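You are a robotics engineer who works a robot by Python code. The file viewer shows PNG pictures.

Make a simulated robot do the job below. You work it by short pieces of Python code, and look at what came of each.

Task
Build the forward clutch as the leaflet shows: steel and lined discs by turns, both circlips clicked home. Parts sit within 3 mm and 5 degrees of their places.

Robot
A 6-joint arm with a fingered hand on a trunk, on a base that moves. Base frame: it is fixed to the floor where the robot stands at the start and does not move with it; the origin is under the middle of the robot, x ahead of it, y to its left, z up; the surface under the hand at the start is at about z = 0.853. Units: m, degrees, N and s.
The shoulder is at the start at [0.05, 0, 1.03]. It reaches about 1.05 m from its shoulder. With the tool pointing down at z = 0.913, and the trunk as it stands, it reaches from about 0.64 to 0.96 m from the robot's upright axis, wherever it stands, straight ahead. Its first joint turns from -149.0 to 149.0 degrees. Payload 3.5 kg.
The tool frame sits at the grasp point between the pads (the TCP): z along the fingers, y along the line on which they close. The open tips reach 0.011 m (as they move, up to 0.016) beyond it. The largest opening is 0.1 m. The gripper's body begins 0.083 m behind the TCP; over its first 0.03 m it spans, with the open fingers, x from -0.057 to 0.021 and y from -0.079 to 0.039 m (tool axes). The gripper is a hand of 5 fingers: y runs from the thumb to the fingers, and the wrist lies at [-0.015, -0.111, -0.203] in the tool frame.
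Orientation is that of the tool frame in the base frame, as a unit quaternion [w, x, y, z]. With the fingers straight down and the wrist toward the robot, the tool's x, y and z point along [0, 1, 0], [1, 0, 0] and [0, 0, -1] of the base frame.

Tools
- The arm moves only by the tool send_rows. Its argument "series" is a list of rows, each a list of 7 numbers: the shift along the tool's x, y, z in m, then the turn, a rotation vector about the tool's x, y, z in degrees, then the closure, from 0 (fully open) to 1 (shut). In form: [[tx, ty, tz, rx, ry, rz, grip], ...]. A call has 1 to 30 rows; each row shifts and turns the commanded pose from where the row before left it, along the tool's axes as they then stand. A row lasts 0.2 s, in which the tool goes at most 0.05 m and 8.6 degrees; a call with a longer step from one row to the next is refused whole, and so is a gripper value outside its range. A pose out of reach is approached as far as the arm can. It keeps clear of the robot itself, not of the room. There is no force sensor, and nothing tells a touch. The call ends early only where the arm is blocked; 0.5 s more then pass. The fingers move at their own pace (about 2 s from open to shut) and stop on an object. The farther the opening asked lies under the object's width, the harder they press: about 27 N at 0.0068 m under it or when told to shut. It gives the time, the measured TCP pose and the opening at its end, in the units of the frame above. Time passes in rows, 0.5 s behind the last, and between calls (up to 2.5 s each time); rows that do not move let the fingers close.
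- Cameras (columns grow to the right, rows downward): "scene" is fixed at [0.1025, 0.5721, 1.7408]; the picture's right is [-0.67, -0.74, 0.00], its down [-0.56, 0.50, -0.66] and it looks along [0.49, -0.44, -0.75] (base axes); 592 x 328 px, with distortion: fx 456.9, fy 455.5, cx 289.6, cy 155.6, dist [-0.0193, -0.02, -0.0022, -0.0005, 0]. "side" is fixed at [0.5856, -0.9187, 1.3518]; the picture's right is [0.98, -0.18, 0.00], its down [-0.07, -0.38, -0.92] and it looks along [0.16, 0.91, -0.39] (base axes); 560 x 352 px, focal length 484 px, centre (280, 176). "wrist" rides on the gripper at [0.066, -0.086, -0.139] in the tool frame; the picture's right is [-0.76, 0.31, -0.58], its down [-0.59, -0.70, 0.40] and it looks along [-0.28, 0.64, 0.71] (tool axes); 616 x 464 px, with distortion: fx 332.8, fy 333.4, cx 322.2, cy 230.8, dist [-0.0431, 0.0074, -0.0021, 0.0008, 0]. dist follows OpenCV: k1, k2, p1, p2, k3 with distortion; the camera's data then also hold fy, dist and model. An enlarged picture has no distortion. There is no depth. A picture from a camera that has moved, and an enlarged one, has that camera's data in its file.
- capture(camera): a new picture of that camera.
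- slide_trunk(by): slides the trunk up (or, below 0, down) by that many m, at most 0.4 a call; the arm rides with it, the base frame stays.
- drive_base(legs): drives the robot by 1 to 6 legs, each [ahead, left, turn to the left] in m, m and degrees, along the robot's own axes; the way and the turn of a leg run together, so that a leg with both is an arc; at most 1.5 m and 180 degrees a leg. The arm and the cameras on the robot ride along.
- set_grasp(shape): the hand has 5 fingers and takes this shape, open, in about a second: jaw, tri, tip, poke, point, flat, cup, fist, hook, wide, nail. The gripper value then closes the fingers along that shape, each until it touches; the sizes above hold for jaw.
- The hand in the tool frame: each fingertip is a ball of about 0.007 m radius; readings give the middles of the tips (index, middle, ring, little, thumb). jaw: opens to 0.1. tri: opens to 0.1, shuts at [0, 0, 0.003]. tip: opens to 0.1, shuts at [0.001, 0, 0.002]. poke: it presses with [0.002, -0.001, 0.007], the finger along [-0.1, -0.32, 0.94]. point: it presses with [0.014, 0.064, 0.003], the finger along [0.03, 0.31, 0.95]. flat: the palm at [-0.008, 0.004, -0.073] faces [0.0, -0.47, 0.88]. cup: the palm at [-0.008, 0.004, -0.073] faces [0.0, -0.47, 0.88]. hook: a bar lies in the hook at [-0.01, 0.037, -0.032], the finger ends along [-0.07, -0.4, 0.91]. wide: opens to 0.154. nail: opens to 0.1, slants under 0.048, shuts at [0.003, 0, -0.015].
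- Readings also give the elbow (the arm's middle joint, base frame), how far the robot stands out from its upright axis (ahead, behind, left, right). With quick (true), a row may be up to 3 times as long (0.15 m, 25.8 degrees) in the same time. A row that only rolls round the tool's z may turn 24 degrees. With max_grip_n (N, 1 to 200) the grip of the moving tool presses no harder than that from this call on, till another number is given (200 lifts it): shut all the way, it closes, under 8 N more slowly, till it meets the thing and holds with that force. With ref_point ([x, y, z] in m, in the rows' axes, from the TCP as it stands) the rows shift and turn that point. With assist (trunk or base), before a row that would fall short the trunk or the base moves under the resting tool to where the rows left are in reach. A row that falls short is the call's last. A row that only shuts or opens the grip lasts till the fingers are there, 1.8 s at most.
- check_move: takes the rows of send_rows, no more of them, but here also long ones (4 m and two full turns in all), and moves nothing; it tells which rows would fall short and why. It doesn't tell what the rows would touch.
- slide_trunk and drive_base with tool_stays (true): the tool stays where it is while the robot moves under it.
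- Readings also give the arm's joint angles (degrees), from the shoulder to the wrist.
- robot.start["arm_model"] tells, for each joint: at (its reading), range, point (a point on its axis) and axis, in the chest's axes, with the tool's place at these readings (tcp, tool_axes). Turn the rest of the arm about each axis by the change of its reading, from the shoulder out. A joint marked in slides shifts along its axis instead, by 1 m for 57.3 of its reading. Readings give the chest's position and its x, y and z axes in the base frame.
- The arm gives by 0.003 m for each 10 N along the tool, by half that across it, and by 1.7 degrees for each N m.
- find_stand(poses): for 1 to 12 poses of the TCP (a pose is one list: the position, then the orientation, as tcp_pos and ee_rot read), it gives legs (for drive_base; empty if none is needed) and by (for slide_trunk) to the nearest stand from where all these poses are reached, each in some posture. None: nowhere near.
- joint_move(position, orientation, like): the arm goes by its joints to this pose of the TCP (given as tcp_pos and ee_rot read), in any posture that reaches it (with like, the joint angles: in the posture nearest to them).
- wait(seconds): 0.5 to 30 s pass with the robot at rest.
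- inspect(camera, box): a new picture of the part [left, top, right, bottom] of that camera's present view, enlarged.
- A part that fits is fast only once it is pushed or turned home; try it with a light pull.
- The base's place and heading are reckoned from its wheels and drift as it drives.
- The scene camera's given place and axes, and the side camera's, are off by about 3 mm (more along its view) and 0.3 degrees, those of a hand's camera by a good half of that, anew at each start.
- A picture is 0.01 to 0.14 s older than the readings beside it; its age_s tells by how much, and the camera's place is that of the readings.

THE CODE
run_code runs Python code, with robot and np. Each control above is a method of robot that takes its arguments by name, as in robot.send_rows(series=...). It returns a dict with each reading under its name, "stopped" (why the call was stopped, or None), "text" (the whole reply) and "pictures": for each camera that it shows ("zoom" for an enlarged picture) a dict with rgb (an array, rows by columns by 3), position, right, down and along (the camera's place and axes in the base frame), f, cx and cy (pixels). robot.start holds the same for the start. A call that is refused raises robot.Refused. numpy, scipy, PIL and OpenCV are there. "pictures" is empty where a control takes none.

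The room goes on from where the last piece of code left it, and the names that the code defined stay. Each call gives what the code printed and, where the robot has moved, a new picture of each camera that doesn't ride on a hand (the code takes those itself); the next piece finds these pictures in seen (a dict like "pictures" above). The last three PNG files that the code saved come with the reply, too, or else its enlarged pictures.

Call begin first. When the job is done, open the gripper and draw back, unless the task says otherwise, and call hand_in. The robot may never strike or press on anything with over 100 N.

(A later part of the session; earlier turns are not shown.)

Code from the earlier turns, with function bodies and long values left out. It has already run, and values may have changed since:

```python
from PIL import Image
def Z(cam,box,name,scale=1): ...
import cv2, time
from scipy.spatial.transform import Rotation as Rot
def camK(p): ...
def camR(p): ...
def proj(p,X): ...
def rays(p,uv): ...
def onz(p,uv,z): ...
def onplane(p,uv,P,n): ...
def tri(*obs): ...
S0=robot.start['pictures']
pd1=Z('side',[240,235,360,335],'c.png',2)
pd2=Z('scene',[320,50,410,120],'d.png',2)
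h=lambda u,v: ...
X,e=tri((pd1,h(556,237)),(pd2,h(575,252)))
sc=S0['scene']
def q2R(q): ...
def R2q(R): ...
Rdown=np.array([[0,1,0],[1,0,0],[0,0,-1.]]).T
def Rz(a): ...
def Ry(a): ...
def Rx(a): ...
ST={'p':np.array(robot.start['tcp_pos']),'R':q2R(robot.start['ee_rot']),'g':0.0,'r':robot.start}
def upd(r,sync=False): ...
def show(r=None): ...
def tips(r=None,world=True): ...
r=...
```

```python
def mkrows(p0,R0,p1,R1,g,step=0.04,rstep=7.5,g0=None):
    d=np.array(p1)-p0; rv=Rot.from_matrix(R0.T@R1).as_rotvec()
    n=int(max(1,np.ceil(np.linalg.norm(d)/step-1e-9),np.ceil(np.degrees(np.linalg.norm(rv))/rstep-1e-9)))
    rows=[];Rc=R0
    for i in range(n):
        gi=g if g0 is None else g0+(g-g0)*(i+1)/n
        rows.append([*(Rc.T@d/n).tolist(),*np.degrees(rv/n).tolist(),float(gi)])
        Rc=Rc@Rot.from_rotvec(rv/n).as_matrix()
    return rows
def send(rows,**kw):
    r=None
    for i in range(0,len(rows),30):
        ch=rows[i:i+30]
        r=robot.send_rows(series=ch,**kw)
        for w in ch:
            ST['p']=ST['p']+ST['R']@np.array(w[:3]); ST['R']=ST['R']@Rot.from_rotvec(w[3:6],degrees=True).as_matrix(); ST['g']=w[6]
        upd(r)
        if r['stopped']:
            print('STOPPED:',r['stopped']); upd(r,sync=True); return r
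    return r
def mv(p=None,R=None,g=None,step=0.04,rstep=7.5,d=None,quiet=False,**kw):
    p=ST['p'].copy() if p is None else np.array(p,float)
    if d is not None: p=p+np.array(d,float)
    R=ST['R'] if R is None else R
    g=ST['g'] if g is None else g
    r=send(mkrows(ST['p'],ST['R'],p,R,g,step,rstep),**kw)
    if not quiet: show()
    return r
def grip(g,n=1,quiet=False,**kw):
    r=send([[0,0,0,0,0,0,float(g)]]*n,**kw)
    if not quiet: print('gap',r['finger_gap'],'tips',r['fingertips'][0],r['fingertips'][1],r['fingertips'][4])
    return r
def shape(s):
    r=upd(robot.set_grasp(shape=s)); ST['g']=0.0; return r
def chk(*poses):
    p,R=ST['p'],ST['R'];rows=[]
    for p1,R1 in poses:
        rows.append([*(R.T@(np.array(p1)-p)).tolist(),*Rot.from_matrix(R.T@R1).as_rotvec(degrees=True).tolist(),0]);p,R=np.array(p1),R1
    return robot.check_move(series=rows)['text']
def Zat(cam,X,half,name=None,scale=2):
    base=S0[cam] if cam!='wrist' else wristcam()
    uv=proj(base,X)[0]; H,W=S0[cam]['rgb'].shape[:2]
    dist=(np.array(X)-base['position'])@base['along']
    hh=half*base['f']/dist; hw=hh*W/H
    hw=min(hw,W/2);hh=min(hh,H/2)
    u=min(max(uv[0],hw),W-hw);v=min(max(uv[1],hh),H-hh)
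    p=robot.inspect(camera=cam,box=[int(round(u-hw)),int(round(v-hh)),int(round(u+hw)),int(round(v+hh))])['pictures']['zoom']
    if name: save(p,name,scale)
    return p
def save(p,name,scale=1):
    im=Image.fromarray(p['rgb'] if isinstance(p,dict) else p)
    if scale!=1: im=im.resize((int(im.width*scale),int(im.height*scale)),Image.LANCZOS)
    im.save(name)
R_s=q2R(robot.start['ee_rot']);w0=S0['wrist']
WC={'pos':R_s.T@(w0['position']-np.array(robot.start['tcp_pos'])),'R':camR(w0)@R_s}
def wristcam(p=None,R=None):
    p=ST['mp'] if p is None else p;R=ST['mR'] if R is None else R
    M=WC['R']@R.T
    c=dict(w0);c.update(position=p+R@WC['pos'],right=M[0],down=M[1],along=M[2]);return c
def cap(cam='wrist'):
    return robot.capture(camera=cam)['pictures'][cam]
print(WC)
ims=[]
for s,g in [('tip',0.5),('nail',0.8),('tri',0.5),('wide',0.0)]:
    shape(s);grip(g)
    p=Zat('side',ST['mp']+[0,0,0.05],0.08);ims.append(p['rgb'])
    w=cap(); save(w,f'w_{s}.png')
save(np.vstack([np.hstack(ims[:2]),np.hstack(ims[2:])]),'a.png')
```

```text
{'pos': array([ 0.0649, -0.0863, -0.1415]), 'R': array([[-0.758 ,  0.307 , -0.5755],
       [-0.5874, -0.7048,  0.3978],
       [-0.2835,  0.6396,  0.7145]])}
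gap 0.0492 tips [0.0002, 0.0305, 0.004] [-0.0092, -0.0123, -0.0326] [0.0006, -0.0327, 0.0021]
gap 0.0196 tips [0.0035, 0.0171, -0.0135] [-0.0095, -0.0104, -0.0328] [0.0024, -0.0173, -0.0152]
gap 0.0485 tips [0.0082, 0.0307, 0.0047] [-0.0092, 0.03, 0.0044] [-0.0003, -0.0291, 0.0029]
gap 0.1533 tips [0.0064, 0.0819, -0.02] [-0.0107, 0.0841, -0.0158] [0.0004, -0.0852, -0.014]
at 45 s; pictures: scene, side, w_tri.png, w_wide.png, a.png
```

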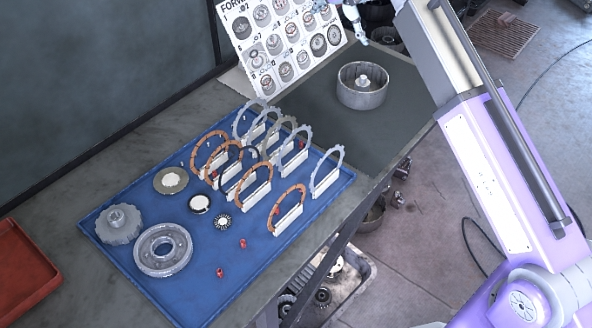

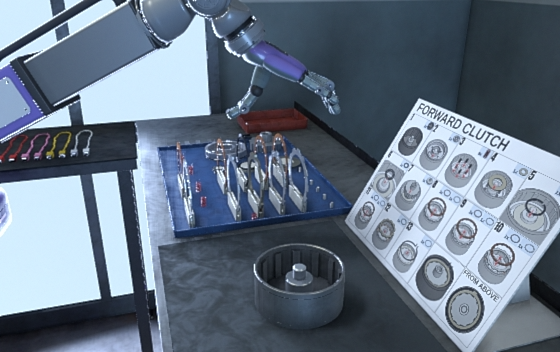

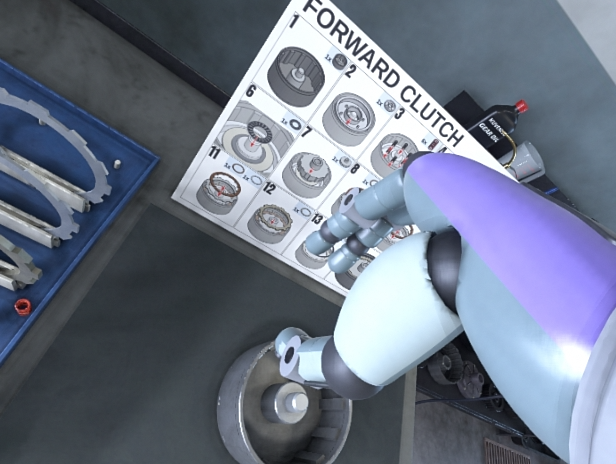

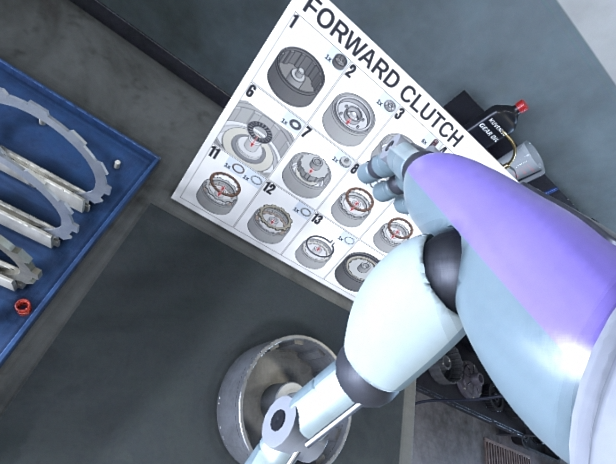

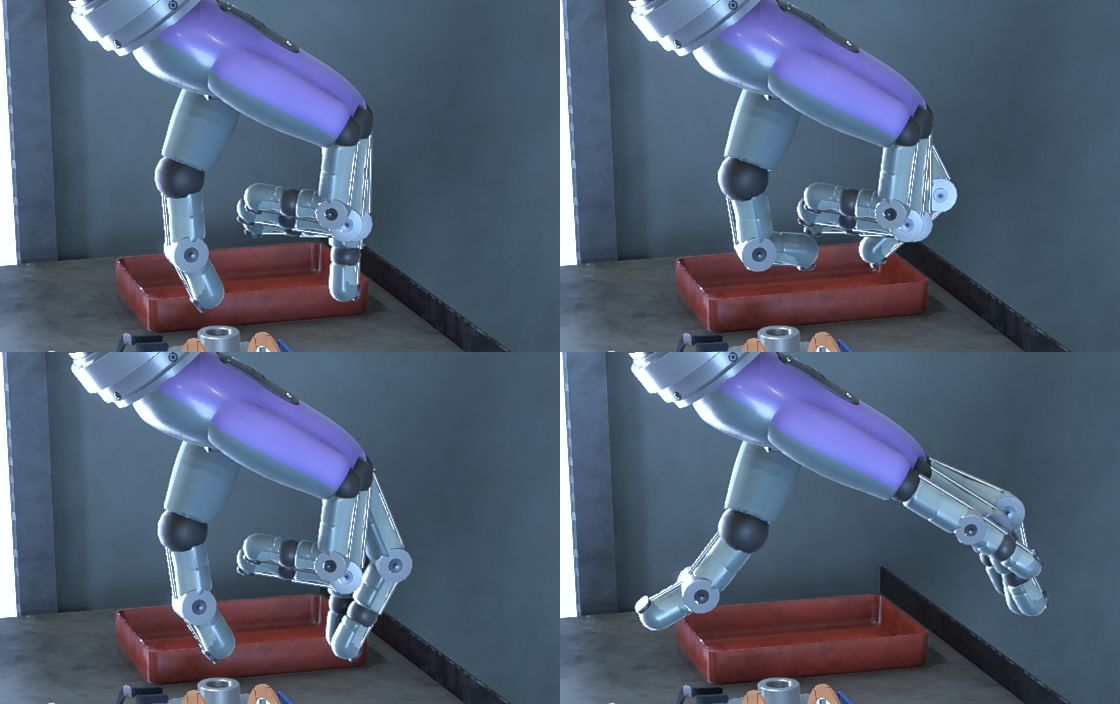

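```python
from scipy.optimize import least_squares
AM=robot.start['arm_model']
def FK(q,chest=None):
    Rm=np.eye(3);t=np.zeros(3)
    for i in range(7):
        ax=np.array(AM['axis'][i]);dq=np.radians(q[i]-AM['at'][i])
        if np.linalg.norm(ax)<.5: continue
        ax=ax/np.linalg.norm(ax)
        if AM['slides'][i]: Ri=np.eye(3);ti=ax*dq
        else:
            Ri=Rot.from_rotvec(ax*dq).as_matrix();pt=np.array(AM['point'][i]);ti=pt-Ri@pt
        t=Rm@ti+t;Rm=Rm@Ri
    p=Rm@np.array(AM['tcp'])+t;R=Rm@np.array(AM['tool_axes']).T
    r=ST['r'];C=np.array(r['chest axes']).T;c=np.array(r['chest position']) if chest is None else np.array(chest)
    return c+C@p,C@R
def IK(p,R,q0=None,chest=None):
    q0=np.array(ST['r']['joint angles'] if q0 is None else q0,float)
    idx=[0,1,3,4,5,6]
    def f(x):
        q=np.zeros(7);q[idx]=x;pp,RR=FK(q,chest)
        return np.r_[(pp-p)*10,Rot.from_matrix(RR@R.T).as_rotvec()]
    s=least_squares(f,q0[idx]);q=np.zeros(7);q[idx]=s.x
    rg=np.array(AM['range']);ok=bool(np.all(q>=rg[:,0]-1e-6)&np.all(q<=rg[:,1]+1e-6)&(s.cost<1e-6))
    return np.round(q,1),ok
print(FK(ST['r']['joint angles']),ST['mp'])
w=cap();print(ST['mR'].T@(w['position']-ST['mp']))
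def RT(yaw=0,pitch=0,roll=0):
    # yaw about world z; pitch>0: fingers swing forward (away from robot); roll about the heading axis
    return Rz(yaw)@Rx(roll)@Ry(-pitch)@Rdown
for p,R in [([0.60,0.05,1.05],RT(0,-20)),([0.60,0.3,1.05],RT(0,-20)),([0.70,0.38,1.05],RT(20,-20)),([0.732,-0.277,0.89],RT(0,0)),([0.732,-0.277,0.89],RT(-20,0)),([0.657,0.44,0.87],RT(30,0)),([0.535,0.38,0.87],RT(30,0)),([0.557,0.3,0.87],RT(30,0)),([0.6,0.1,0.87],RT(0,0))]:
    print(p,IK(np.array(p),R),IK(np.array(p),R,chest=[0,0,1.2]),IK(np.array(p),R,chest=[0,0,.85]))
```

```text
(array([ 0.7261, -0.1495,  1.1257]), array([[-0.0005,  1.    , -0.0009],
       [ 1.    ,  0.0005,  0.0002],
       [ 0.0002, -0.0009, -1.    ]])) [ 0.7285 -0.149   1.1252]
[ 0.0643 -0.0874 -0.139 ]
[0.6, 0.05, 1.05] (array([ -3.9, 115.7,   0. ,   5.3,  -1.2, -98.8,   3.6]), True) (array([ -3.9,  98.6,   0. ,   2.5,  -1.2, -81.7,   3.9]), True) (array([  -3.9,  129.7,    0. ,   11. ,   -1.2, -112.7,    3.3]), True)
[0.6, 0.3, 1.05] (array([-29. , 112.9,   0. ,   9.1,  -8.2, -97.8,  26.8]), True) (array([-29. ,  97.6,   0. ,   6.6,  -8.2, -82.7,  28.9]), True) (array([ -29. ,  126. ,    0. ,   14.2,   -8.7, -110.8,   24.8]), True)
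[0.7, 0.38, 1.05] (array([-29.7, 109.1,   0. ,  15.9,  -2.8, -92.4,   9.1]), True) (array([-29.6,  96.2,   0. ,  13.8,  -2.8, -79.5,   9.7]), True) (array([ -29.6,  120.9,    0. ,   20.3,   -2.9, -104.1,    8.5]), False)
[0.732, -0.277, 0.89] (array([ 27.1,  95.6,   0. ,   9.4,  17.9, -62.9, -30.6]), True) (array([ 27. ,  80.5,   0. ,   9.8,  21.4, -48.7, -36.7]), True) (array([ 27. , 110.7,   0. ,  11.8,  16.3, -77.4, -25.8]), True)
[0.732, -0.277, 0.89] (array([ 23.8,  95.7,   0. ,   8.5,   2.7, -58.8,  -4.4]), True) (array([ 23.8,  80.3,   0. ,   8.9,   3.3, -43.4,  -5.5]), True) (array([ 23.8, 111.2,   0. ,  11. ,   2.4, -74.2,  -3.7]), True)
[0.657, 0.44, 0.87] (array([-35.7,  93.8,   0. ,   9.1,  -4.1, -57. ,   6.7]), True) (array([-35.6,  78.7,   0. ,   9.8,  -5. , -42. ,   8.2]), True) (array([-35.6, 109.2,   0. ,  11.2,  -3.5, -72.4,   5.6]), True)
[0.535, 0.38, 0.87] (array([-38.2,  94.8,   0. ,   1.5,  -5.8, -58.3,   9.6]), True) (array([-38.1,  75.8,   0. ,   2.3,  -7.7, -39.4,  12.5]), True) (array([-38.1, 113.8,   0. ,   4.1,  -5. , -77.1,   7.6]), True)
[0.557, 0.3, 0.87] (array([-29. ,  95.1,   0. ,  -0. ,   0.7, -58.1,  -1.2]), False) (array([-28.9,  75.1,   0. ,   0.9,   1. , -38.1,  -1.7]), True) (array([-28.9, 114.9,   0. ,   2.7,   0.7, -77.9,  -1. ]), True)
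[0.6, 0.1, 0.87] (array([-11. ,  95.5,   0. ,  -1.8,  -7.7, -59.2,  12.8]), False) (array([-11. ,  74.1,   0. ,  -0.8, -10.7, -38.1,  17.3]), False) (array([-11. , 116.4,   0. ,   1.1,  -6.7, -80. ,  10. ]), True)
at 45 s; pictures: none, as the robot has not moved
```

```python
WC['pos']=np.array([0.066,-0.086,-0.139])
shape('tip');grip(0.9)
SV={}
mv([0.70,-0.31,1.03],RT(-10,-22))
SV['drum1']=cap();save(SV['drum1'],'a.png',1.5)
mv([0.70,-0.1,1.10],RT(0,-22))
mv([0.70,0.04,1.10],RT(0,-22))
SV['t1']=cap();save(SV['t1'],'b.png',1.5)
mv([0.66,0.34,1.08],RT(10,-22))
SV['t2']=cap();save(SV['t2'],'c.png',1.5)
```

```text
gap 0.0071 tips [0.002, 0.0036, 0.001] [-0.0081, -0.0116, -0.0355] [0.0014, -0.0048, -0.0001]
t 50.7 tcp [ 0.6977 -0.31    1.0309] err mm [-2.3  0.   0.9] rot err [ 0.2 -0.1 -0. ] gap 0.0136 J [27.4, 108.4, 0.0, 14.5, 4.6, -94.1, -16.5] stopped None
t 52.4 tcp [ 0.699  -0.0991  1.1034] err mm [-1.   0.9  3.4] rot err [-0.2  0.1  0.2] gap 0.0136 J [10.4, 115.7, 0.0, 12.7, 2.5, -101.0, -9.6] stopped None
t 53.8 tcp [0.698  0.0385 1.1013] err mm [-2.  -1.5  1.3] rot err [-0.1  0.2  0.1] gap 0.0136 J [-2.0, 116.0, 0.0, 12.1, -0.6, -101.1, 1.8] stopped None
t 56.4 tcp [0.6582 0.3407 1.0848] err mm [-1.8  0.7  4.8] rot err [-0.   0.1  0.1] gap 0.0136 J [-28.6, 113.2, 0.0, 13.9, -4.6, -99.0, 17.2] stopped None
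at 56 s; pictures: scene, side, a.png, b.png, c.png
```

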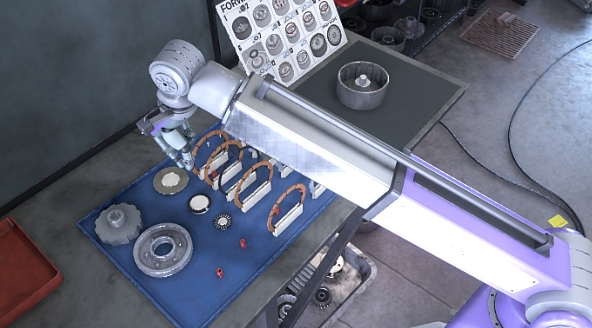

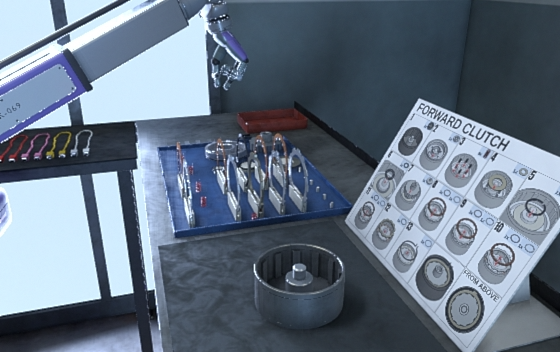

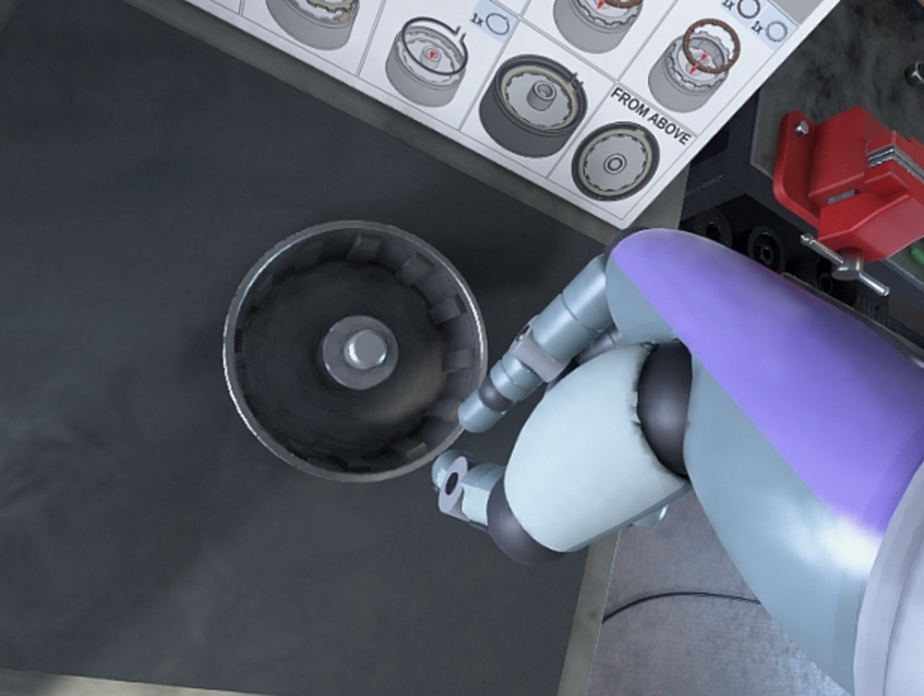

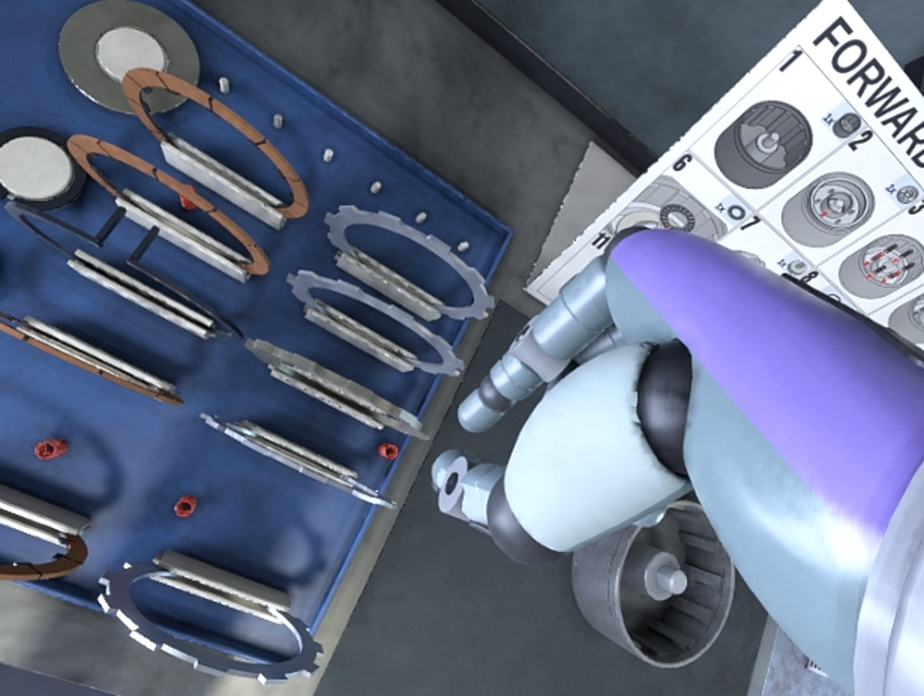

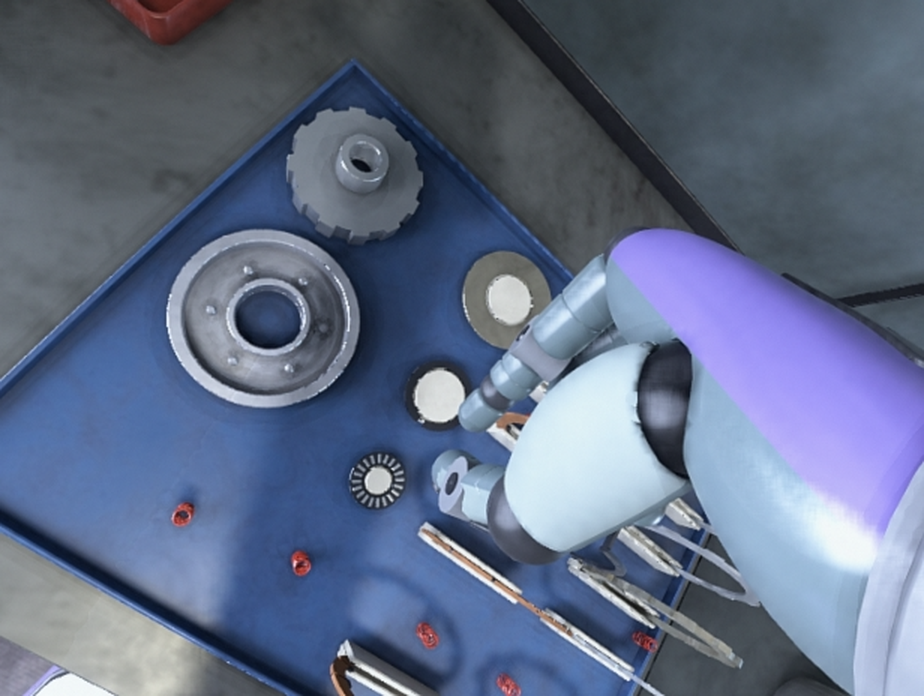

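```python
r=upd(robot.wait(seconds=1));show()
def insp(cam,box,name=None,scale=1.5):
    p=robot.inspect(camera=cam,box=[int(b) for b in box])['pictures']['zoom']
    if name: save(p,name,scale)
    return p
SV['pis_w1']=insp('wrist',[90,142,270,278],'a.png')
SV['hub_w1']=insp('wrist',[170,65,305,167],'b.png')
SV['sm_w1']=insp('wrist',[180,160,430,348],'c.png')
```

```text
t 57.4 tcp [0.6582 0.3407 1.0847] err mm [-1.8  0.7  4.7] rot err [0.  0.2 0.1] gap 0.0136 J [-28.6, 113.2, 0.0, 13.9, -4.7, -99.0, 17.2] stopped None
at 57 s; pictures: scene, side, a.png, b.png, c.png
```

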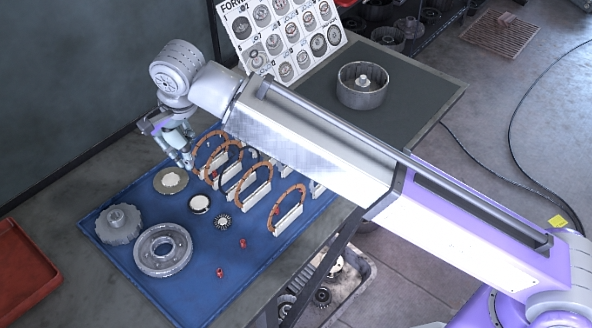

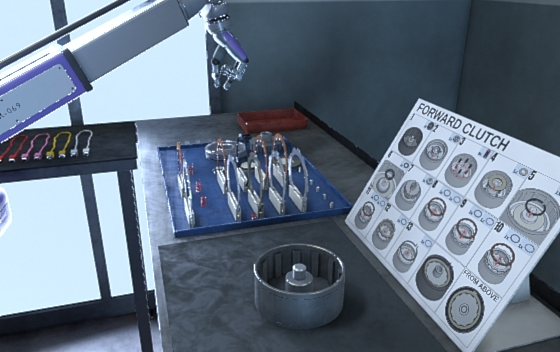

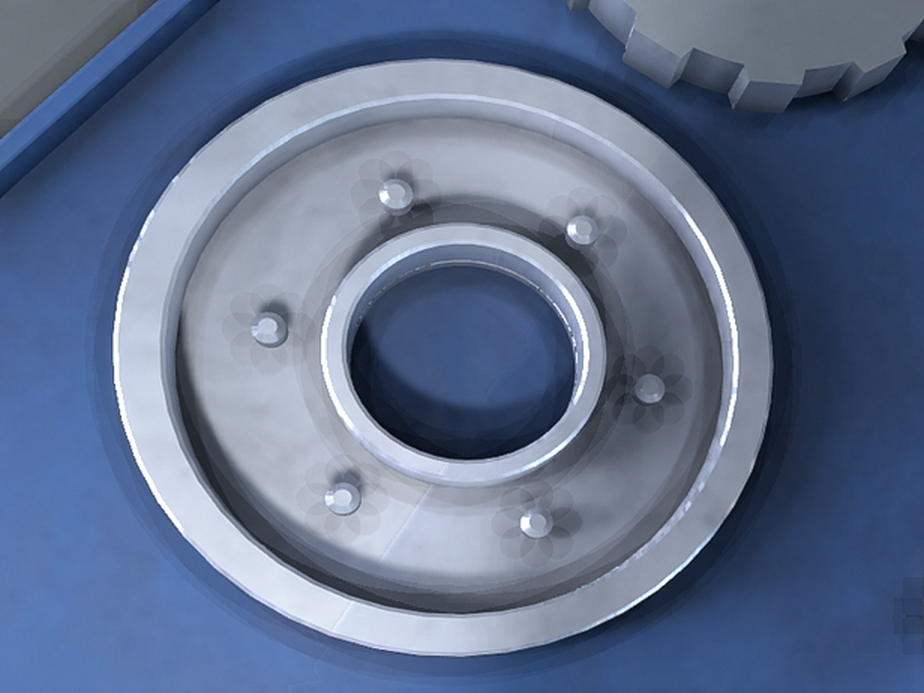

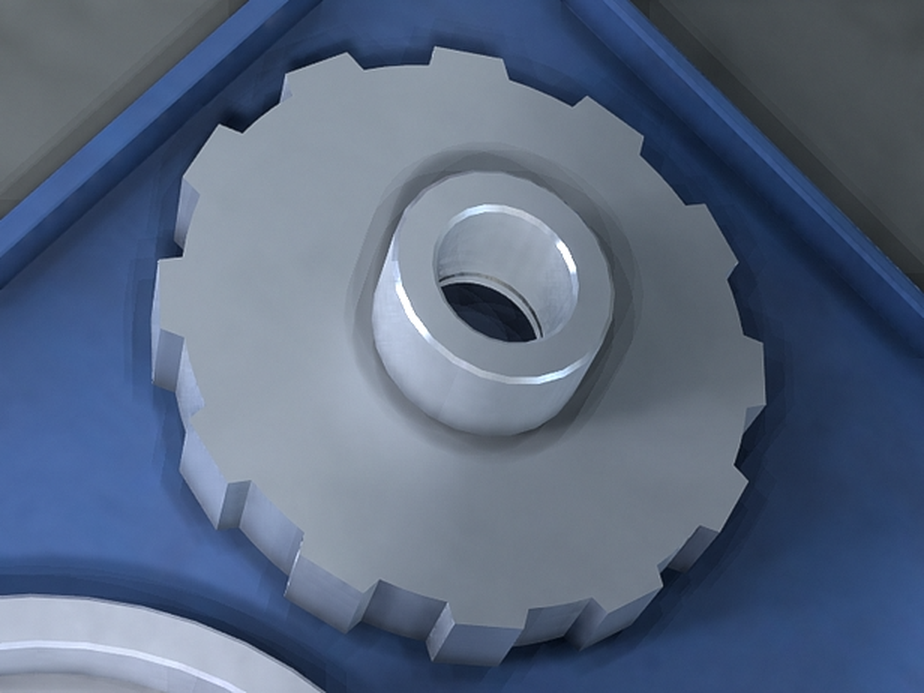

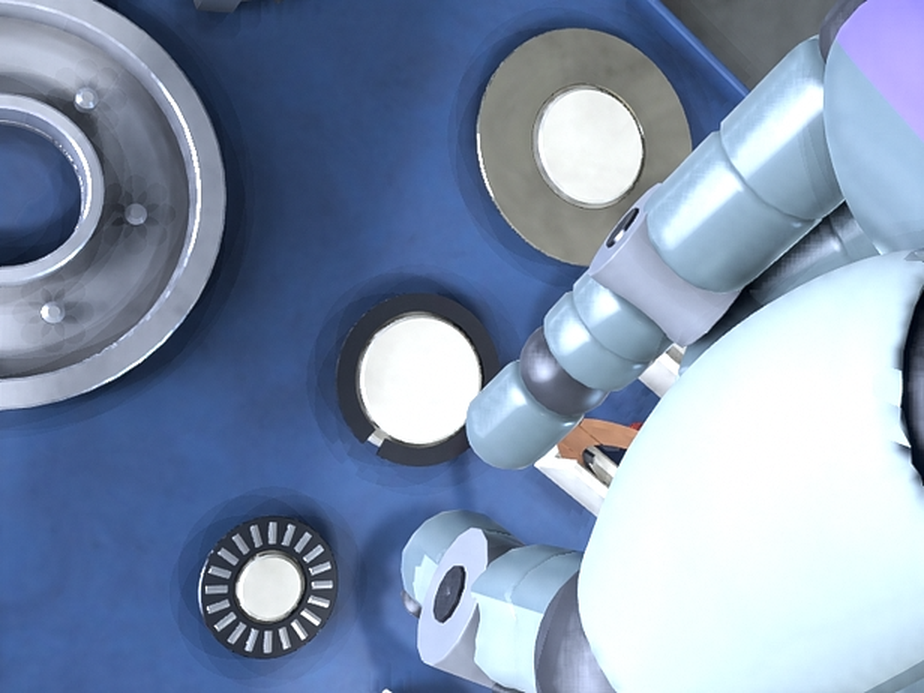

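```python
SV['pis_sc']=Zat('scene',[0.657,0.443,0.87],0.075,'a.png',1.7)
SV['pis_sd']=Zat('side',[0.657,0.443,0.87],0.045,'b.png',1.7)
SV['hub_sd']=Zat('side',[0.786,0.477,0.88],0.045,'c.png',1.7)
SV['hub_sc']=Zat('scene',[0.786,0.477,0.88],0.065)
```

```text
at 57 s; pictures: a.png, b.png, c.png
```

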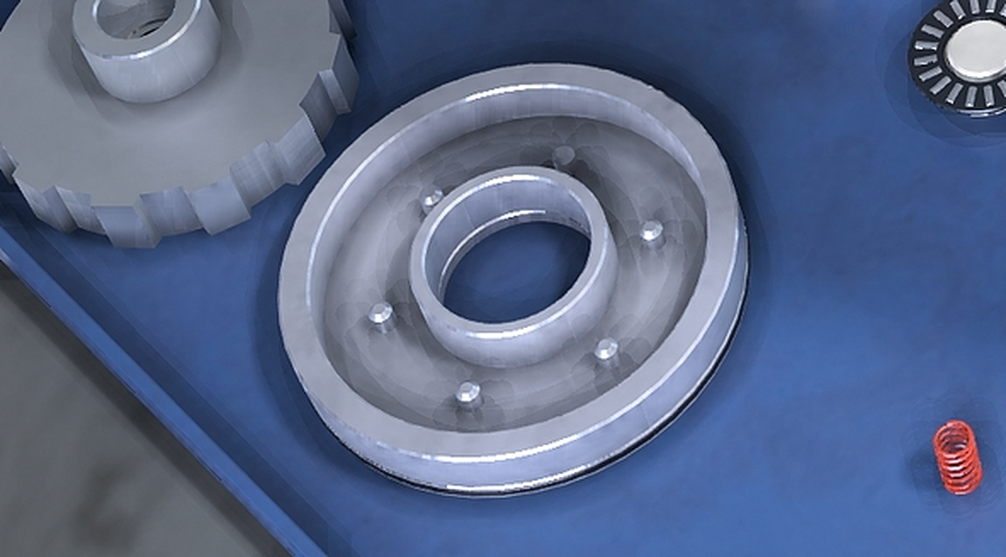

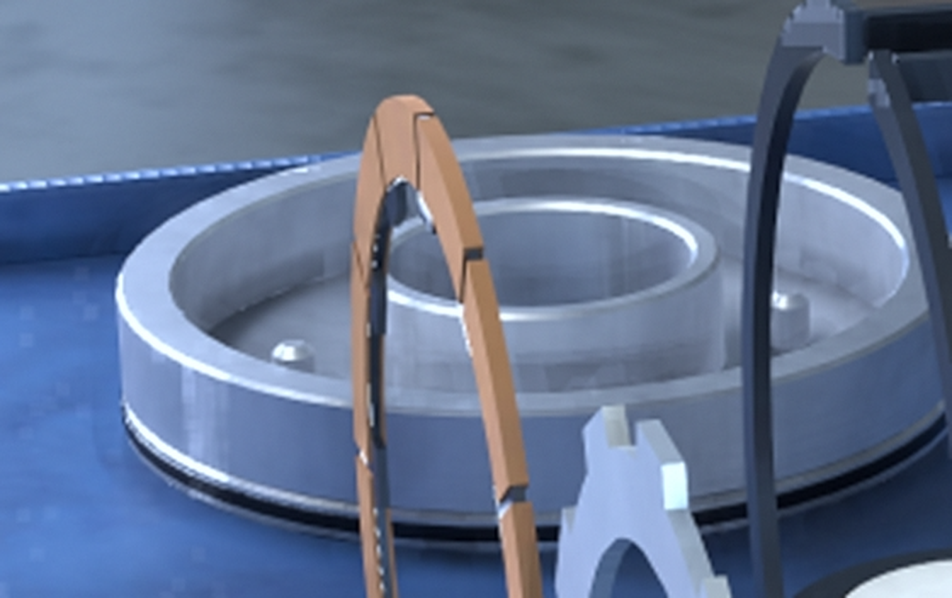

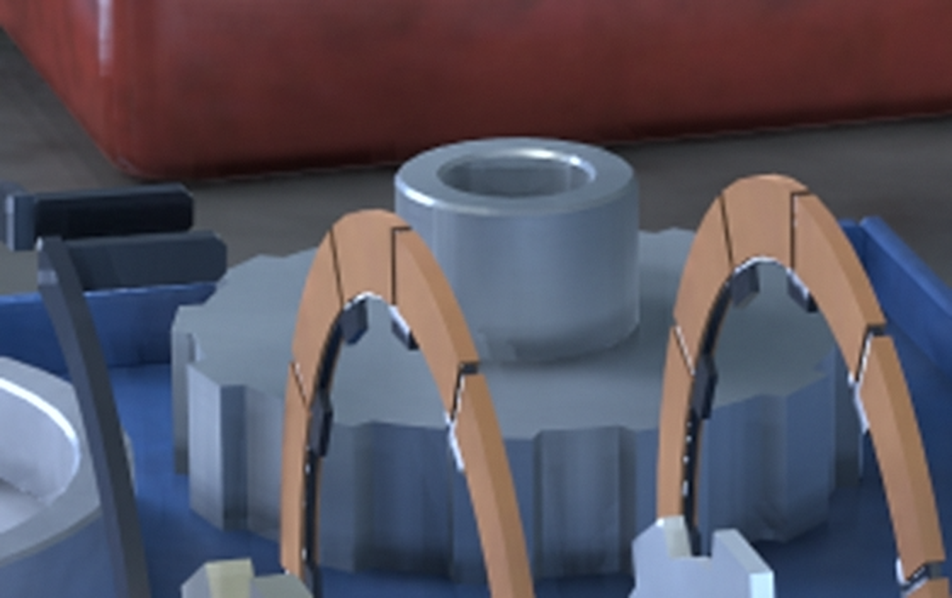

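```python
r=robot.capture(camera='wrist');print(r.keys(),r.get('tcp_pos'),ST['mp'])
print(ST['mR'].T@(r['pictures']['wrist']['position']-ST['mp']))
VIEWS=[]
def view():
    w=cap();w['tcp']=ST['mp'].copy();w['Rt']=ST['mR'].copy();w['J']=ST['r']['joint angles'];VIEWS.append(w);return w
def goto(p=None,R=None,g=None,quiet=False,**kw):
    # move relative to the measured pose
    p=ST['p'].copy() if p is None else np.array(p,float);R=ST['R'] if R is None else R
    g=ST['g'] if g is None else g
    ST['p']=ST['mp'].copy();ST['R']=ST['mR'].copy()
    return mv(p,R,g,quiet=quiet,**kw)
view()
for i in range(3):
    mv(d=[0,0,0.0]);
mv(d=[0,0,0.005]);mv(d=[0,0,-0.005])
goto([0.66,0.34,1.08]);goto([0.66,0.34,1.08])
```

```text
dict_keys(['stopped', 'text', 'taken', 'pictures']) None [0.6582 0.3407 1.0847]
[ 0.0641 -0.0866 -0.1373]
t 57.7 tcp [0.6582 0.3407 1.0847] err mm [-1.8  0.7  4.7] rot err [-0.   0.1  0.1] gap 0.0136 J [-28.6, 113.2, 0.0, 13.9, -4.7, -99.0, 17.2] stopped None
t 58.0 tcp [0.6582 0.3407 1.0847] err mm [-1.8  0.7  4.7] rot err [0.  0.2 0.1] gap 0.0136 J [-28.6, 113.2, 0.0, 13.9, -4.7, -99.0, 17.2] stopped None
t 58.3 tcp [0.6582 0.3407 1.0847] err mm [-1.8  0.7  4.7] rot err [-0.   0.1  0.1] gap 0.0136 J [-28.6, 113.2, 0.0, 13.9, -4.7, -99.0, 17.2] stopped None
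t 58.8 tcp [0.6567 0.3398 1.0875] err mm [-3.3 -0.2  2.5] rot err [-0.   0.1  0.1] gap 0.0136 J [-28.6, 113.6, 0.0, 14.0, -4.7, -99.3, 17.2] stopped None
t 59.4 tcp [0.6586 0.3397 1.0836] err mm [-1.4 -0.3  3.6] rot err [0.  0.2 0.1] gap 0.0136 J [-28.6, 113.2, 0.0, 14.0, -4.6, -99.0, 17.2] stopped None
t 60.1 tcp [0.6603 0.3397 1.0808] err mm [ 0.3 -0.3  0.8] rot err [0.  0.2 0.1] gap 0.0136 J [-28.5, 112.9, 0.0, 14.0, -4.6, -98.7, 17.1] stopped None
t 60.5 tcp [0.66   0.3395 1.0803] err mm [ 0.  -0.5  0.3] rot err [-0.   0.1  0.1] gap 0.0136 J [-28.5, 112.9, 0.0, 13.9, -4.6, -98.6, 17.1] stopped None
at 61 s; pictures: scene, side
```

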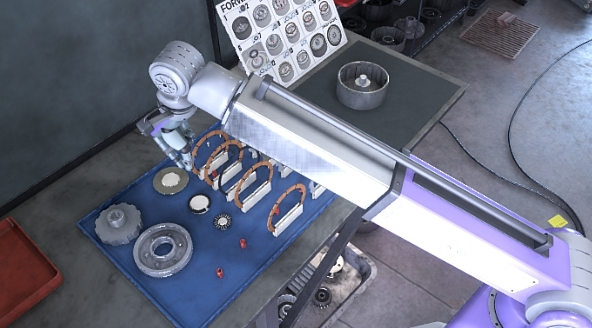

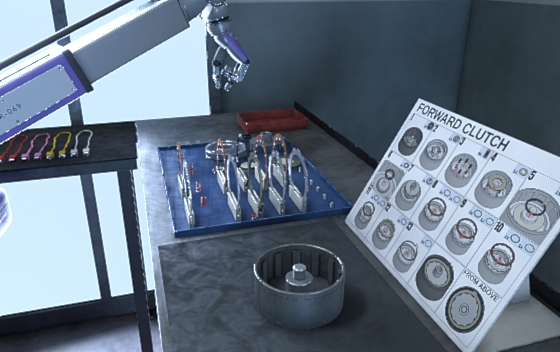

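```python
HIST=[]
def log():
    HIST.append((ST['p'].copy(),ST['R'].copy(),ST['mp'].copy(),ST['mR'].copy()))
def view():
    w=cap();w['tcp']=ST['mp'].copy();w['Rt']=ST['mR'].copy();w['cp']=ST['p'].copy();w['cR']=ST['R'].copy();w['J']=ST['r']['joint angles'];VIEWS.append(w);log();return w
VIEWS.clear()
plan=[([0.66,0.34,1.08],RT(10,-22)),([0.62,0.40,1.04],RT(30,-15)),([0.72,0.42,1.04],RT(50,-20)),([0.66,0.44,1.04],RT(0,0)),([0.60,0.33,1.07],RT(-20,-10)),
([0.70,0.24,1.07],RT(20,-22)),([0.60,0.20,1.07],RT(10,-25)),([0.62,0.12,1.07],RT(40,0)),([0.76,0.12,1.07],RT(0,-22)),([0.68,0.14,1.07],RT(-30,-10)),
([0.62,0.0,1.07],RT(0,-25)),([0.76,0.0,1.07],RT(20,-20)),([0.68,-0.06,1.07],RT(40,-10)),([0.66,-0.12,1.05],RT(0,0)),([0.70,-0.15,1.03],RT(-40,-15)),
([0.70,-0.22,1.0],RT(-20,-22)),([0.68,-0.33,0.99],RT(-10,-22)),([0.66,-0.33,0.99],RT(20,0)),([0.64,-0.25,1.0],RT(-40,10)),([0.72,-0.34,1.0],RT(10,-25,-15)),([0.70,-0.28,1.0],RT(-20,-15,20)),([0.66,-0.2,1.04],RT(-10,10))]
for p,R in plan:
    q,ok=IK(np.array(p),R)
    if not ok: print('skip',p,q);continue
    r=mv(p,R)
    if r['stopped']: break
    view()
```

```text
t 60.9 tcp [0.6596 0.3401 1.0791] err mm [-0.4  0.1 -0.9] rot err [-0.   0.1  0.1] gap 0.0136 J [-28.6, 112.9, 0.0, 13.9, -4.7, -98.6, 17.2] stopped None
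t 62.0 tcp [0.6193 0.4003 1.0366] err mm [-0.7  0.3 -3.4] rot err [ 0.2 -0.3 -0.1] gap 0.0136 J [-34.1, 110.1, 0.0, 11.4, -1.6, -87.8, 4.0] stopped None
t 63.3 tcp [0.7198 0.4206 1.0374] err mm [-0.2  0.6 -2.6] rot err [-0.1 -0.3 -0.1] gap 0.0136 J [-30.3, 107.4, 0.0, 18.1, 5.5, -90.9, -18.8] stopped None
t 65.3 tcp [0.659  0.4416 1.038 ] err mm [-1.   1.6 -2. ] rot err [ 0.2 -0.3 -0.2] gap 0.0136 J [-40.6, 108.0, 0.0, 11.8, -23.7, -78.9, 39.5] stopped None
t 66.6 tcp [0.5968 0.3281 1.0676] err mm [-3.2 -1.9 -2.4] rot err [-0.2 -0.4 -0. ] gap 0.0136 J [-35.8, 113.9, 0.0, 8.8, -22.6, -97.0, 49.6] stopped None
t 68.4 tcp [0.7017 0.2389 1.0667] err mm [ 1.7 -1.1 -3.3] rot err [-0.2 -0.3  0.1] gap 0.0136 J [-18.8, 111.9, 0.0, 13.5, 0.1, -96.6, -1.3] stopped None
t 69.5 tcp [0.599  0.2028 1.0672] err mm [-1.   2.8 -2.8] rot err [ 0.2 -0.2 -0.4] gap 0.0136 J [-18.9, 115.5, 0.0, 8.4, -1.9, -103.1, 8.6] stopped None
t 71.3 tcp [0.618  0.1221 1.0685] err mm [-2.   2.1 -1.5] rot err [ 0.1 -0.4 -0.2] gap 0.0136 J [-4.3, 116.1, 0.0, 3.9, 20.7, -84.4, -31.7] stopped None
t 73.2 tcp [0.7615 0.118  1.0675] err mm [ 1.5 -2.  -2.5] rot err [-0.1 -0.3 -0.4] gap 0.0136 J [-8.5, 111.3, 0.0, 14.9, -2.3, -96.1, 8.3] stopped None
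t 74.9 tcp [0.6795 0.14   1.0697] err mm [-0.5  0.  -0.3] rot err [ 0.3 -0.4 -0.3] gap 0.0136 J [-16.3, 114.1, 0.0, 8.8, -19.2, -94.0, 41.9] stopped None
t 76.6 tcp [0.6166 0.0023 1.0687] err mm [-3.4  2.3 -1.3] rot err [ 0.2 -0.2  0.1] gap 0.0136 J [1.5, 116.1, 0.0, 7.6, 0.5, -103.9, -1.4] stopped None
t 78.1 tcp [0.7579 0.0014 1.067 ] err mm [-2.1  1.4 -3. ] rot err [-0.1 -0.2 -0.1] gap 0.0136 J [2.1, 111.5, 0.0, 14.3, 6.3, -95.4, -20.6] stopped None
t 79.2 tcp [ 0.6774 -0.0613  1.0688] err mm [-2.6 -1.3 -1.2] rot err [ 0.2 -0.4 -0.1] gap 0.0136 J [11.8, 113.6, 0.0, 9.4, 21.2, -95.1, -46.3] stopped None
t 80.9 tcp [ 0.6606 -0.1213  1.0492] err mm [ 0.6 -1.3 -0.8] rot err [ 0.3 -0.5 -0.3] gap 0.0136 J [15.4, 113.3, 0.0, 4.6, 9.6, -77.0, -14.2] stopped None
t 82.5 tcp [ 0.6978 -0.153   1.0275] err mm [-2.2 -3.  -2.5] rot err [-0.  -0.3 -0.1] gap 0.0136 J [12.2, 110.2, 0.0, 9.7, -10.1, -90.4, 26.1] stopped None
t 83.8 tcp [ 0.6999 -0.222   0.9983] err mm [-0.1 -2.  -1.7] rot err [ 0.1 -0.3 -0.1] gap 0.0136 J [20.3, 106.8, 0.0, 11.9, 0.3, -91.6, 0.0] stopped None
t 85.5 tcp [ 0.6766 -0.331   0.9884] err mm [-3.4 -1.  -1.6] rot err [ 0.  -0.6  0.2] gap 0.0136 J [29.9, 105.4, 0.0, 13.2, 5.5, -90.8, -19.2] stopped None
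t 87.1 tcp [ 0.6578 -0.3308  0.9882] err mm [-2.2 -0.8 -1.8] rot err [-0.  -0.4 -0. ] gap 0.0136 J [37.0, 104.3, 0.0, 10.0, 30.8, -82.7, -55.0] stopped None
t 90.2 tcp [ 0.6395 -0.25    0.9986] err mm [-0.5  0.  -1.4] rot err [ 0.3 -0.3 -0.1] gap 0.0136 J [19.9, 106.7, 0.0, 2.2, -16.2, -62.3, 22.0] stopped None
t 92.6 tcp [ 0.7204 -0.3392  0.9962] err mm [ 0.4  0.8 -3.8] rot err [ 0.1 -0.3  0.1] gap 0.0136 J [24.7, 105.2, 0.0, 14.7, -4.9, -86.6, -36.7] stopped None
t 94.4 tcp [ 0.6999 -0.2793  1.0006] err mm [-0.1  0.7  0.6] rot err [ 0.2 -0.4 -0.2] gap 0.0136 J [31.5, 104.9, 0.0, 11.8, 22.9, -85.7, -5.2] stopped None
t 96.1 tcp [ 0.6589 -0.2009  1.0386] err mm [-1.1 -0.9 -1.4] rot err [-0.2 -0.3 -0.1] gap 0.0136 J [22.4, 110.8, 0.0, 3.1, 10.0, -64.4, -12.9] stopped None
at 96 s; pictures: scene, side
```

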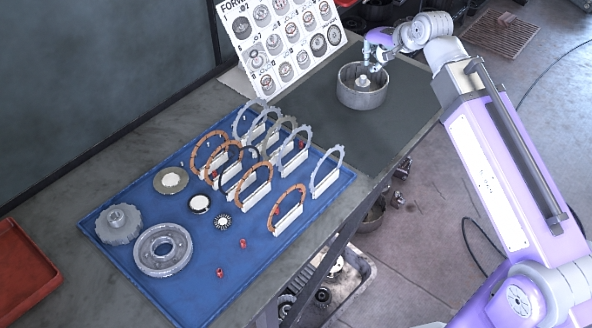

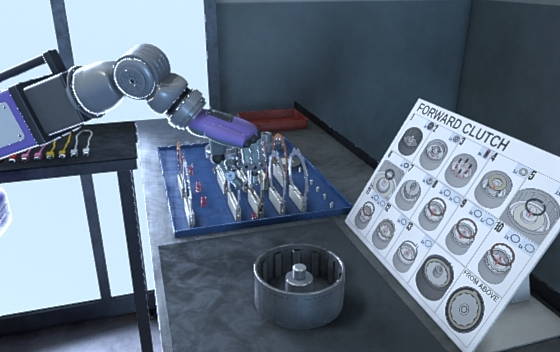

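```python
from scipy.sparse import lil_matrix
stack=np.array([v['rgb'] for v in VIEWS]).astype(float)
mask=np.full((464,616),255,np.uint8)
cv2.fillPoly(mask,[np.array([[280,310],[300,255],[340,200],[400,150],[450,140],[616,230],[616,464],[520,464],[460,370],[370,390],[320,370],[285,345]])],0)
sift=cv2.SIFT_create(nfeatures=3000,contrastThreshold=0.015)
def feats(rgb,m=None,up=2):
    g=cv2.cvtColor(rgb,cv2.COLOR_RGB2GRAY);g=cv2.resize(g,None,fx=up,fy=up,interpolation=cv2.INTER_CUBIC)
    mm=None if m is None else cv2.resize(m,None,fx=up,fy=up,interpolation=cv2.INTER_NEAREST)
    k,d=sift.detectAndCompute(g,mm);uv=np.array([x.pt for x in k]);uv=(uv-0.25+0.5)/up-0.5
    d=np.sqrt(d/(d.sum(1,keepdims=True)+1e-6));return uv,d.astype(np.float32)
F=[feats(v['rgb'],mask) for v in VIEWS]
bf=cv2.BFMatcher()
parent={}
def find(a):
    while parent.setdefault(a,a)!=a: parent[a]=parent[parent[a]];a=parent[a]
    return a
def pairgeo(p1,u1,p2,u2):
    d1=rays(p1,u1);d2=rays(p2,u2);o1=p1['position'];o2=p2['position'];b=o2-o1
    c=(d1*d2).sum(1);t1=(d1@b-c*(d2@b))/(1-c*c+1e-12);t2=(c*(d1@b)-d2@b)/(1-c*c+1e-12)
    X1=o1+d1*t1[:,None];X2=o2+d2*t2[:,None];return (X1+X2)/2,np.linalg.norm(X1-X2,axis=1),t1,t2
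nm=0
for i in range(len(F)):
    for j in range(i+1,len(F)):
        m=bf.knnMatch(F[i][1],F[j][1],k=2);m=[a for a,b in m if a.distance<0.72*b.distance]
        if len(m)<8: continue
        a=np.array([x.queryIdx for x in m]);b=np.array([x.trainIdx for x in m])
        X,e,t1,t2=pairgeo(VIEWS[i],F[i][0][a],VIEWS[j],F[j][0][b])
        ok=(e<0.005)&(t1>0.1)&(t2>0.1)&(X[:,2]>0.83)&(X[:,2]<1.2)&(t1<0.8)&(t2<0.8)
        for x,y in zip(a[ok],b[ok]): parent[find((i,x))]=find((j,y));nm+=1
tr={}
for k in list(parent): tr.setdefault(find(k),[]).append(k)
TR=[];P0=[]
for t in tr.values():
    vs=[a for a,b in t]
    if len(t)<3 or len(set(vs))<len(vs): continue
    X,e=tri(*[(VIEWS[a],F[a][0][b]) for a,b in t])
    if max(e)<0.004: TR.append(t);P0.append(X)
print(nm,len(TR),np.bincount([a for t in TR for a,b in t]))
```

```text
7781 1117 [ 35  24  33  22  60  20  22 104  35 150 266  25  73 418 406 357 141 490 333 256 537 504]
at 96 s; pictures: none, as the robot has not moved
```

```python
def normpts(p,uv):
    K,d=camK(p);return cv2.undistortPoints(np.array(uv,float).reshape(-1,1,2),K,d).reshape(-1,2)
obs=[(a,k,*normpts(VIEWS[a],F[a][0][b])[0]) for k,t in enumerate(TR) for a,b in t]
obs=np.array(obs);oi=obs[:,0].astype(int);ok_=obs[:,1].astype(int);on=obs[:,2:]
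nv=len(VIEWS);npt=len(TR)
Rc0=np.array([camR(v) for v in VIEWS]);C0=np.array([v['position'] for v in VIEWS])
Tp=np.array([v['tcp'] for v in VIEWS]);TRm=np.array([v['Rt'] for v in VIEWS])
# nominal mount from readings
WCR=Rot.from_matrix(np.einsum('nij,njk->nik',Rc0,TRm)).mean().as_matrix()
WCp=np.einsum('nji,nj->ni',TRm,C0-Tp);print('mount',WCp.mean(0),WCp.std(0));WCp=WCp.mean(0)
print('rot scatter',Rot.from_matrix(np.einsum('nij,njk,lk->nil',Rc0,TRm,WCR)).as_rotvec(degrees=True).std(0))
def unpack(x):
    he=x[:6];c=x[6:6+6*nv].reshape(nv,6);P=x[6+6*nv:].reshape(-1,3)
    Rt=Rot.from_rotvec(c[:,3:]).as_matrix()@TRm; tp=Tp+c[:,:3]
    Rm=Rot.from_rotvec(he[3:]).as_matrix()@WCR
    Rc=np.einsum('ij,nkj->nik',Rm,Rt);C=tp+Rt@(WCp+he[:3])
    return he,c,P,Rt,tp,Rc,C
def res(x):
    he,c,P,Rt,tp,Rc,C=unpack(x)
    Xc=np.einsum('nij,nj->ni',Rc[oi],P[ok_]-C[oi]);e=(Xc[:,:2]/Xc[:,2:]-on)*333/0.3
    n=np.linalg.norm(e,axis=1,keepdims=True);e=e*np.sqrt(2*4*np.log1p(n**2/8)/(n**2+1e-9))
    e2=(tp+Rt@WCp-C0)/0.001
    e3=Rot.from_matrix(np.einsum('ij,nkj,nlk->nil',WCR,Rt,Rc0)).as_rotvec(degrees=True)/0.12
    return np.r_[e.ravel(),np.c_[c[:,:3]/0.001,np.degrees(c[:,3:])/0.12,e2,e3].ravel(),he[:3]/0.002,np.degrees(he[3:])/0.2]
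x0=np.r_[np.zeros(6+6*nv),np.array(P0).ravel()]
no=len(obs);Sp=lil_matrix((2*no+12*nv+6,len(x0)),dtype=int)
for n in range(no):
    Sp[2*n:2*n+2,:6]=1;Sp[2*n:2*n+2,6+6*oi[n]:12+6*oi[n]]=1;Sp[2*n:2*n+2,6+6*nv+3*ok_[n]:9+6*nv+3*ok_[n]]=1
for i in range(nv): Sp[2*no+12*i:2*no+12*i+12,6+6*i:12+6*i]=1
Sp[-6:,:6]=1
from scipy.optimize._numdiff import approx_derivative,group_columns
import scipy.sparse as sps, scipy.sparse.linalg as spl
Sp=Sp.tocsr();grp=group_columns(Sp);x=x0.copy();lam=1e-6
for it in range(25):
    r0=res(x);J=approx_derivative(res,x,method='2-point',abs_step=1e-7,sparsity=(Sp,grp));H=(J.T@J).tocsc()
    while True:
        dx=spl.spsolve(H+lam*sps.diags(H.diagonal()),-J.T@r0)
        if (res(x+dx)**2).sum()<(r0**2).sum() or lam>1: break
        lam*=10
    x=x+dx;lam=max(lam/10,1e-10)
he,c,P,Rt,tp,Rc,C=unpack(x);rr=res(x)
print('cost',(rr**2).sum(),'px rms',rr[:2*no].std()*0.3,'he',he[:3]*1000,np.degrees(he[3:]))
print('tcp reading err',c[:,:3].std(0)*1000,np.degrees(c[:,3:]).std(0))
cp=np.array([v['cp'] for v in VIEWS]);print(np.round((tp-cp)*1000,1))
print(np.round(Rot.from_matrix(np.einsum('nij,nkj->nik',Rt,np.array([v['cR'] for v in VIEWS]))).as_rotvec(degrees=True),2))
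cov=np.linalg.inv(H.toarray())[:6,:6];print('sd',np.sqrt(np.diag(cov))*[1000,1000,1000,57,57,57])
```

```text
mount [ 0.065  -0.0863 -0.1393] [0.0007 0.0007 0.0008]
rot scatter [0.082  0.0653 0.1005]
cost 5255.87959125268 px rms 0.23246668571055717 he [-0.4299 -2.0047 -1.3168] [-0.0247  0.0977  0.1211]
tcp reading err [0.6262 0.5014 0.5918] [0.0704 0.0654 0.0727]
[[-0.7  0.5 -0.5]
 [-0.  -0.2 -2.7]
 [-0.9  1.1 -2. ]
 [-1.9  1.1 -1.2]
 [-2.6 -0.8 -2.4]
 [ 0.5 -1.4 -4.7]
 [-0.5  2.1 -2.1]
 [-0.9  1.5 -2.3]
 [ 1.6 -2.3 -2.8]
 [ 0.1 -0.3 -0.4]
 [-3.6  1.9 -1.8]
 [-2.3  1.7 -2.7]
 [-2.1 -1.1 -1.2]
 [ 0.2 -1.2 -1.1]
 [-1.4 -2.2 -1.9]
 [-0.  -2.  -1.4]
 [-3.9 -1.5 -1.9]
 [-1.8 -0.5 -1.2]
 [-0.  -0.1 -1.2]
 [-0.7  0.7 -4.7]
 [-0.  -0.2  0. ]
 [-1.1 -0.3 -0.9]]
[[-0.04  0.21  0.11]
 [ 0.19 -0.3  -0.11]
 [ 0.02 -0.34 -0.15]
 [ 0.2  -0.36 -0.33]
 [-0.24 -0.41  0.04]
 [-0.26 -0.34  0.02]
 [ 0.11 -0.29 -0.26]
 [ 0.12 -0.42 -0.2 ]
 [-0.01 -0.32 -0.35]
 [ 0.15 -0.53 -0.23]
 [ 0.14 -0.11  0.13]
 [-0.05 -0.19 -0.11]
 [ 0.04 -0.5  -0.17]
 [ 0.24 -0.41 -0.26]
 [-0.01 -0.15 -0.07]
 [ 0.15 -0.29 -0.19]
 [ 0.15 -0.62  0.1 ]
 [ 0.   -0.42 -0.12]
 [ 0.25 -0.38  0.01]
 [ 0.19 -0.26 -0.09]
 [ 0.13 -0.26 -0.14]
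 [-0.17 -0.35 -0.02]]
sd [0.4205 0.4359 0.7239 0.0445 0.0441 0.042 ]
at 96 s; pictures: none, as the robot has not moved
```

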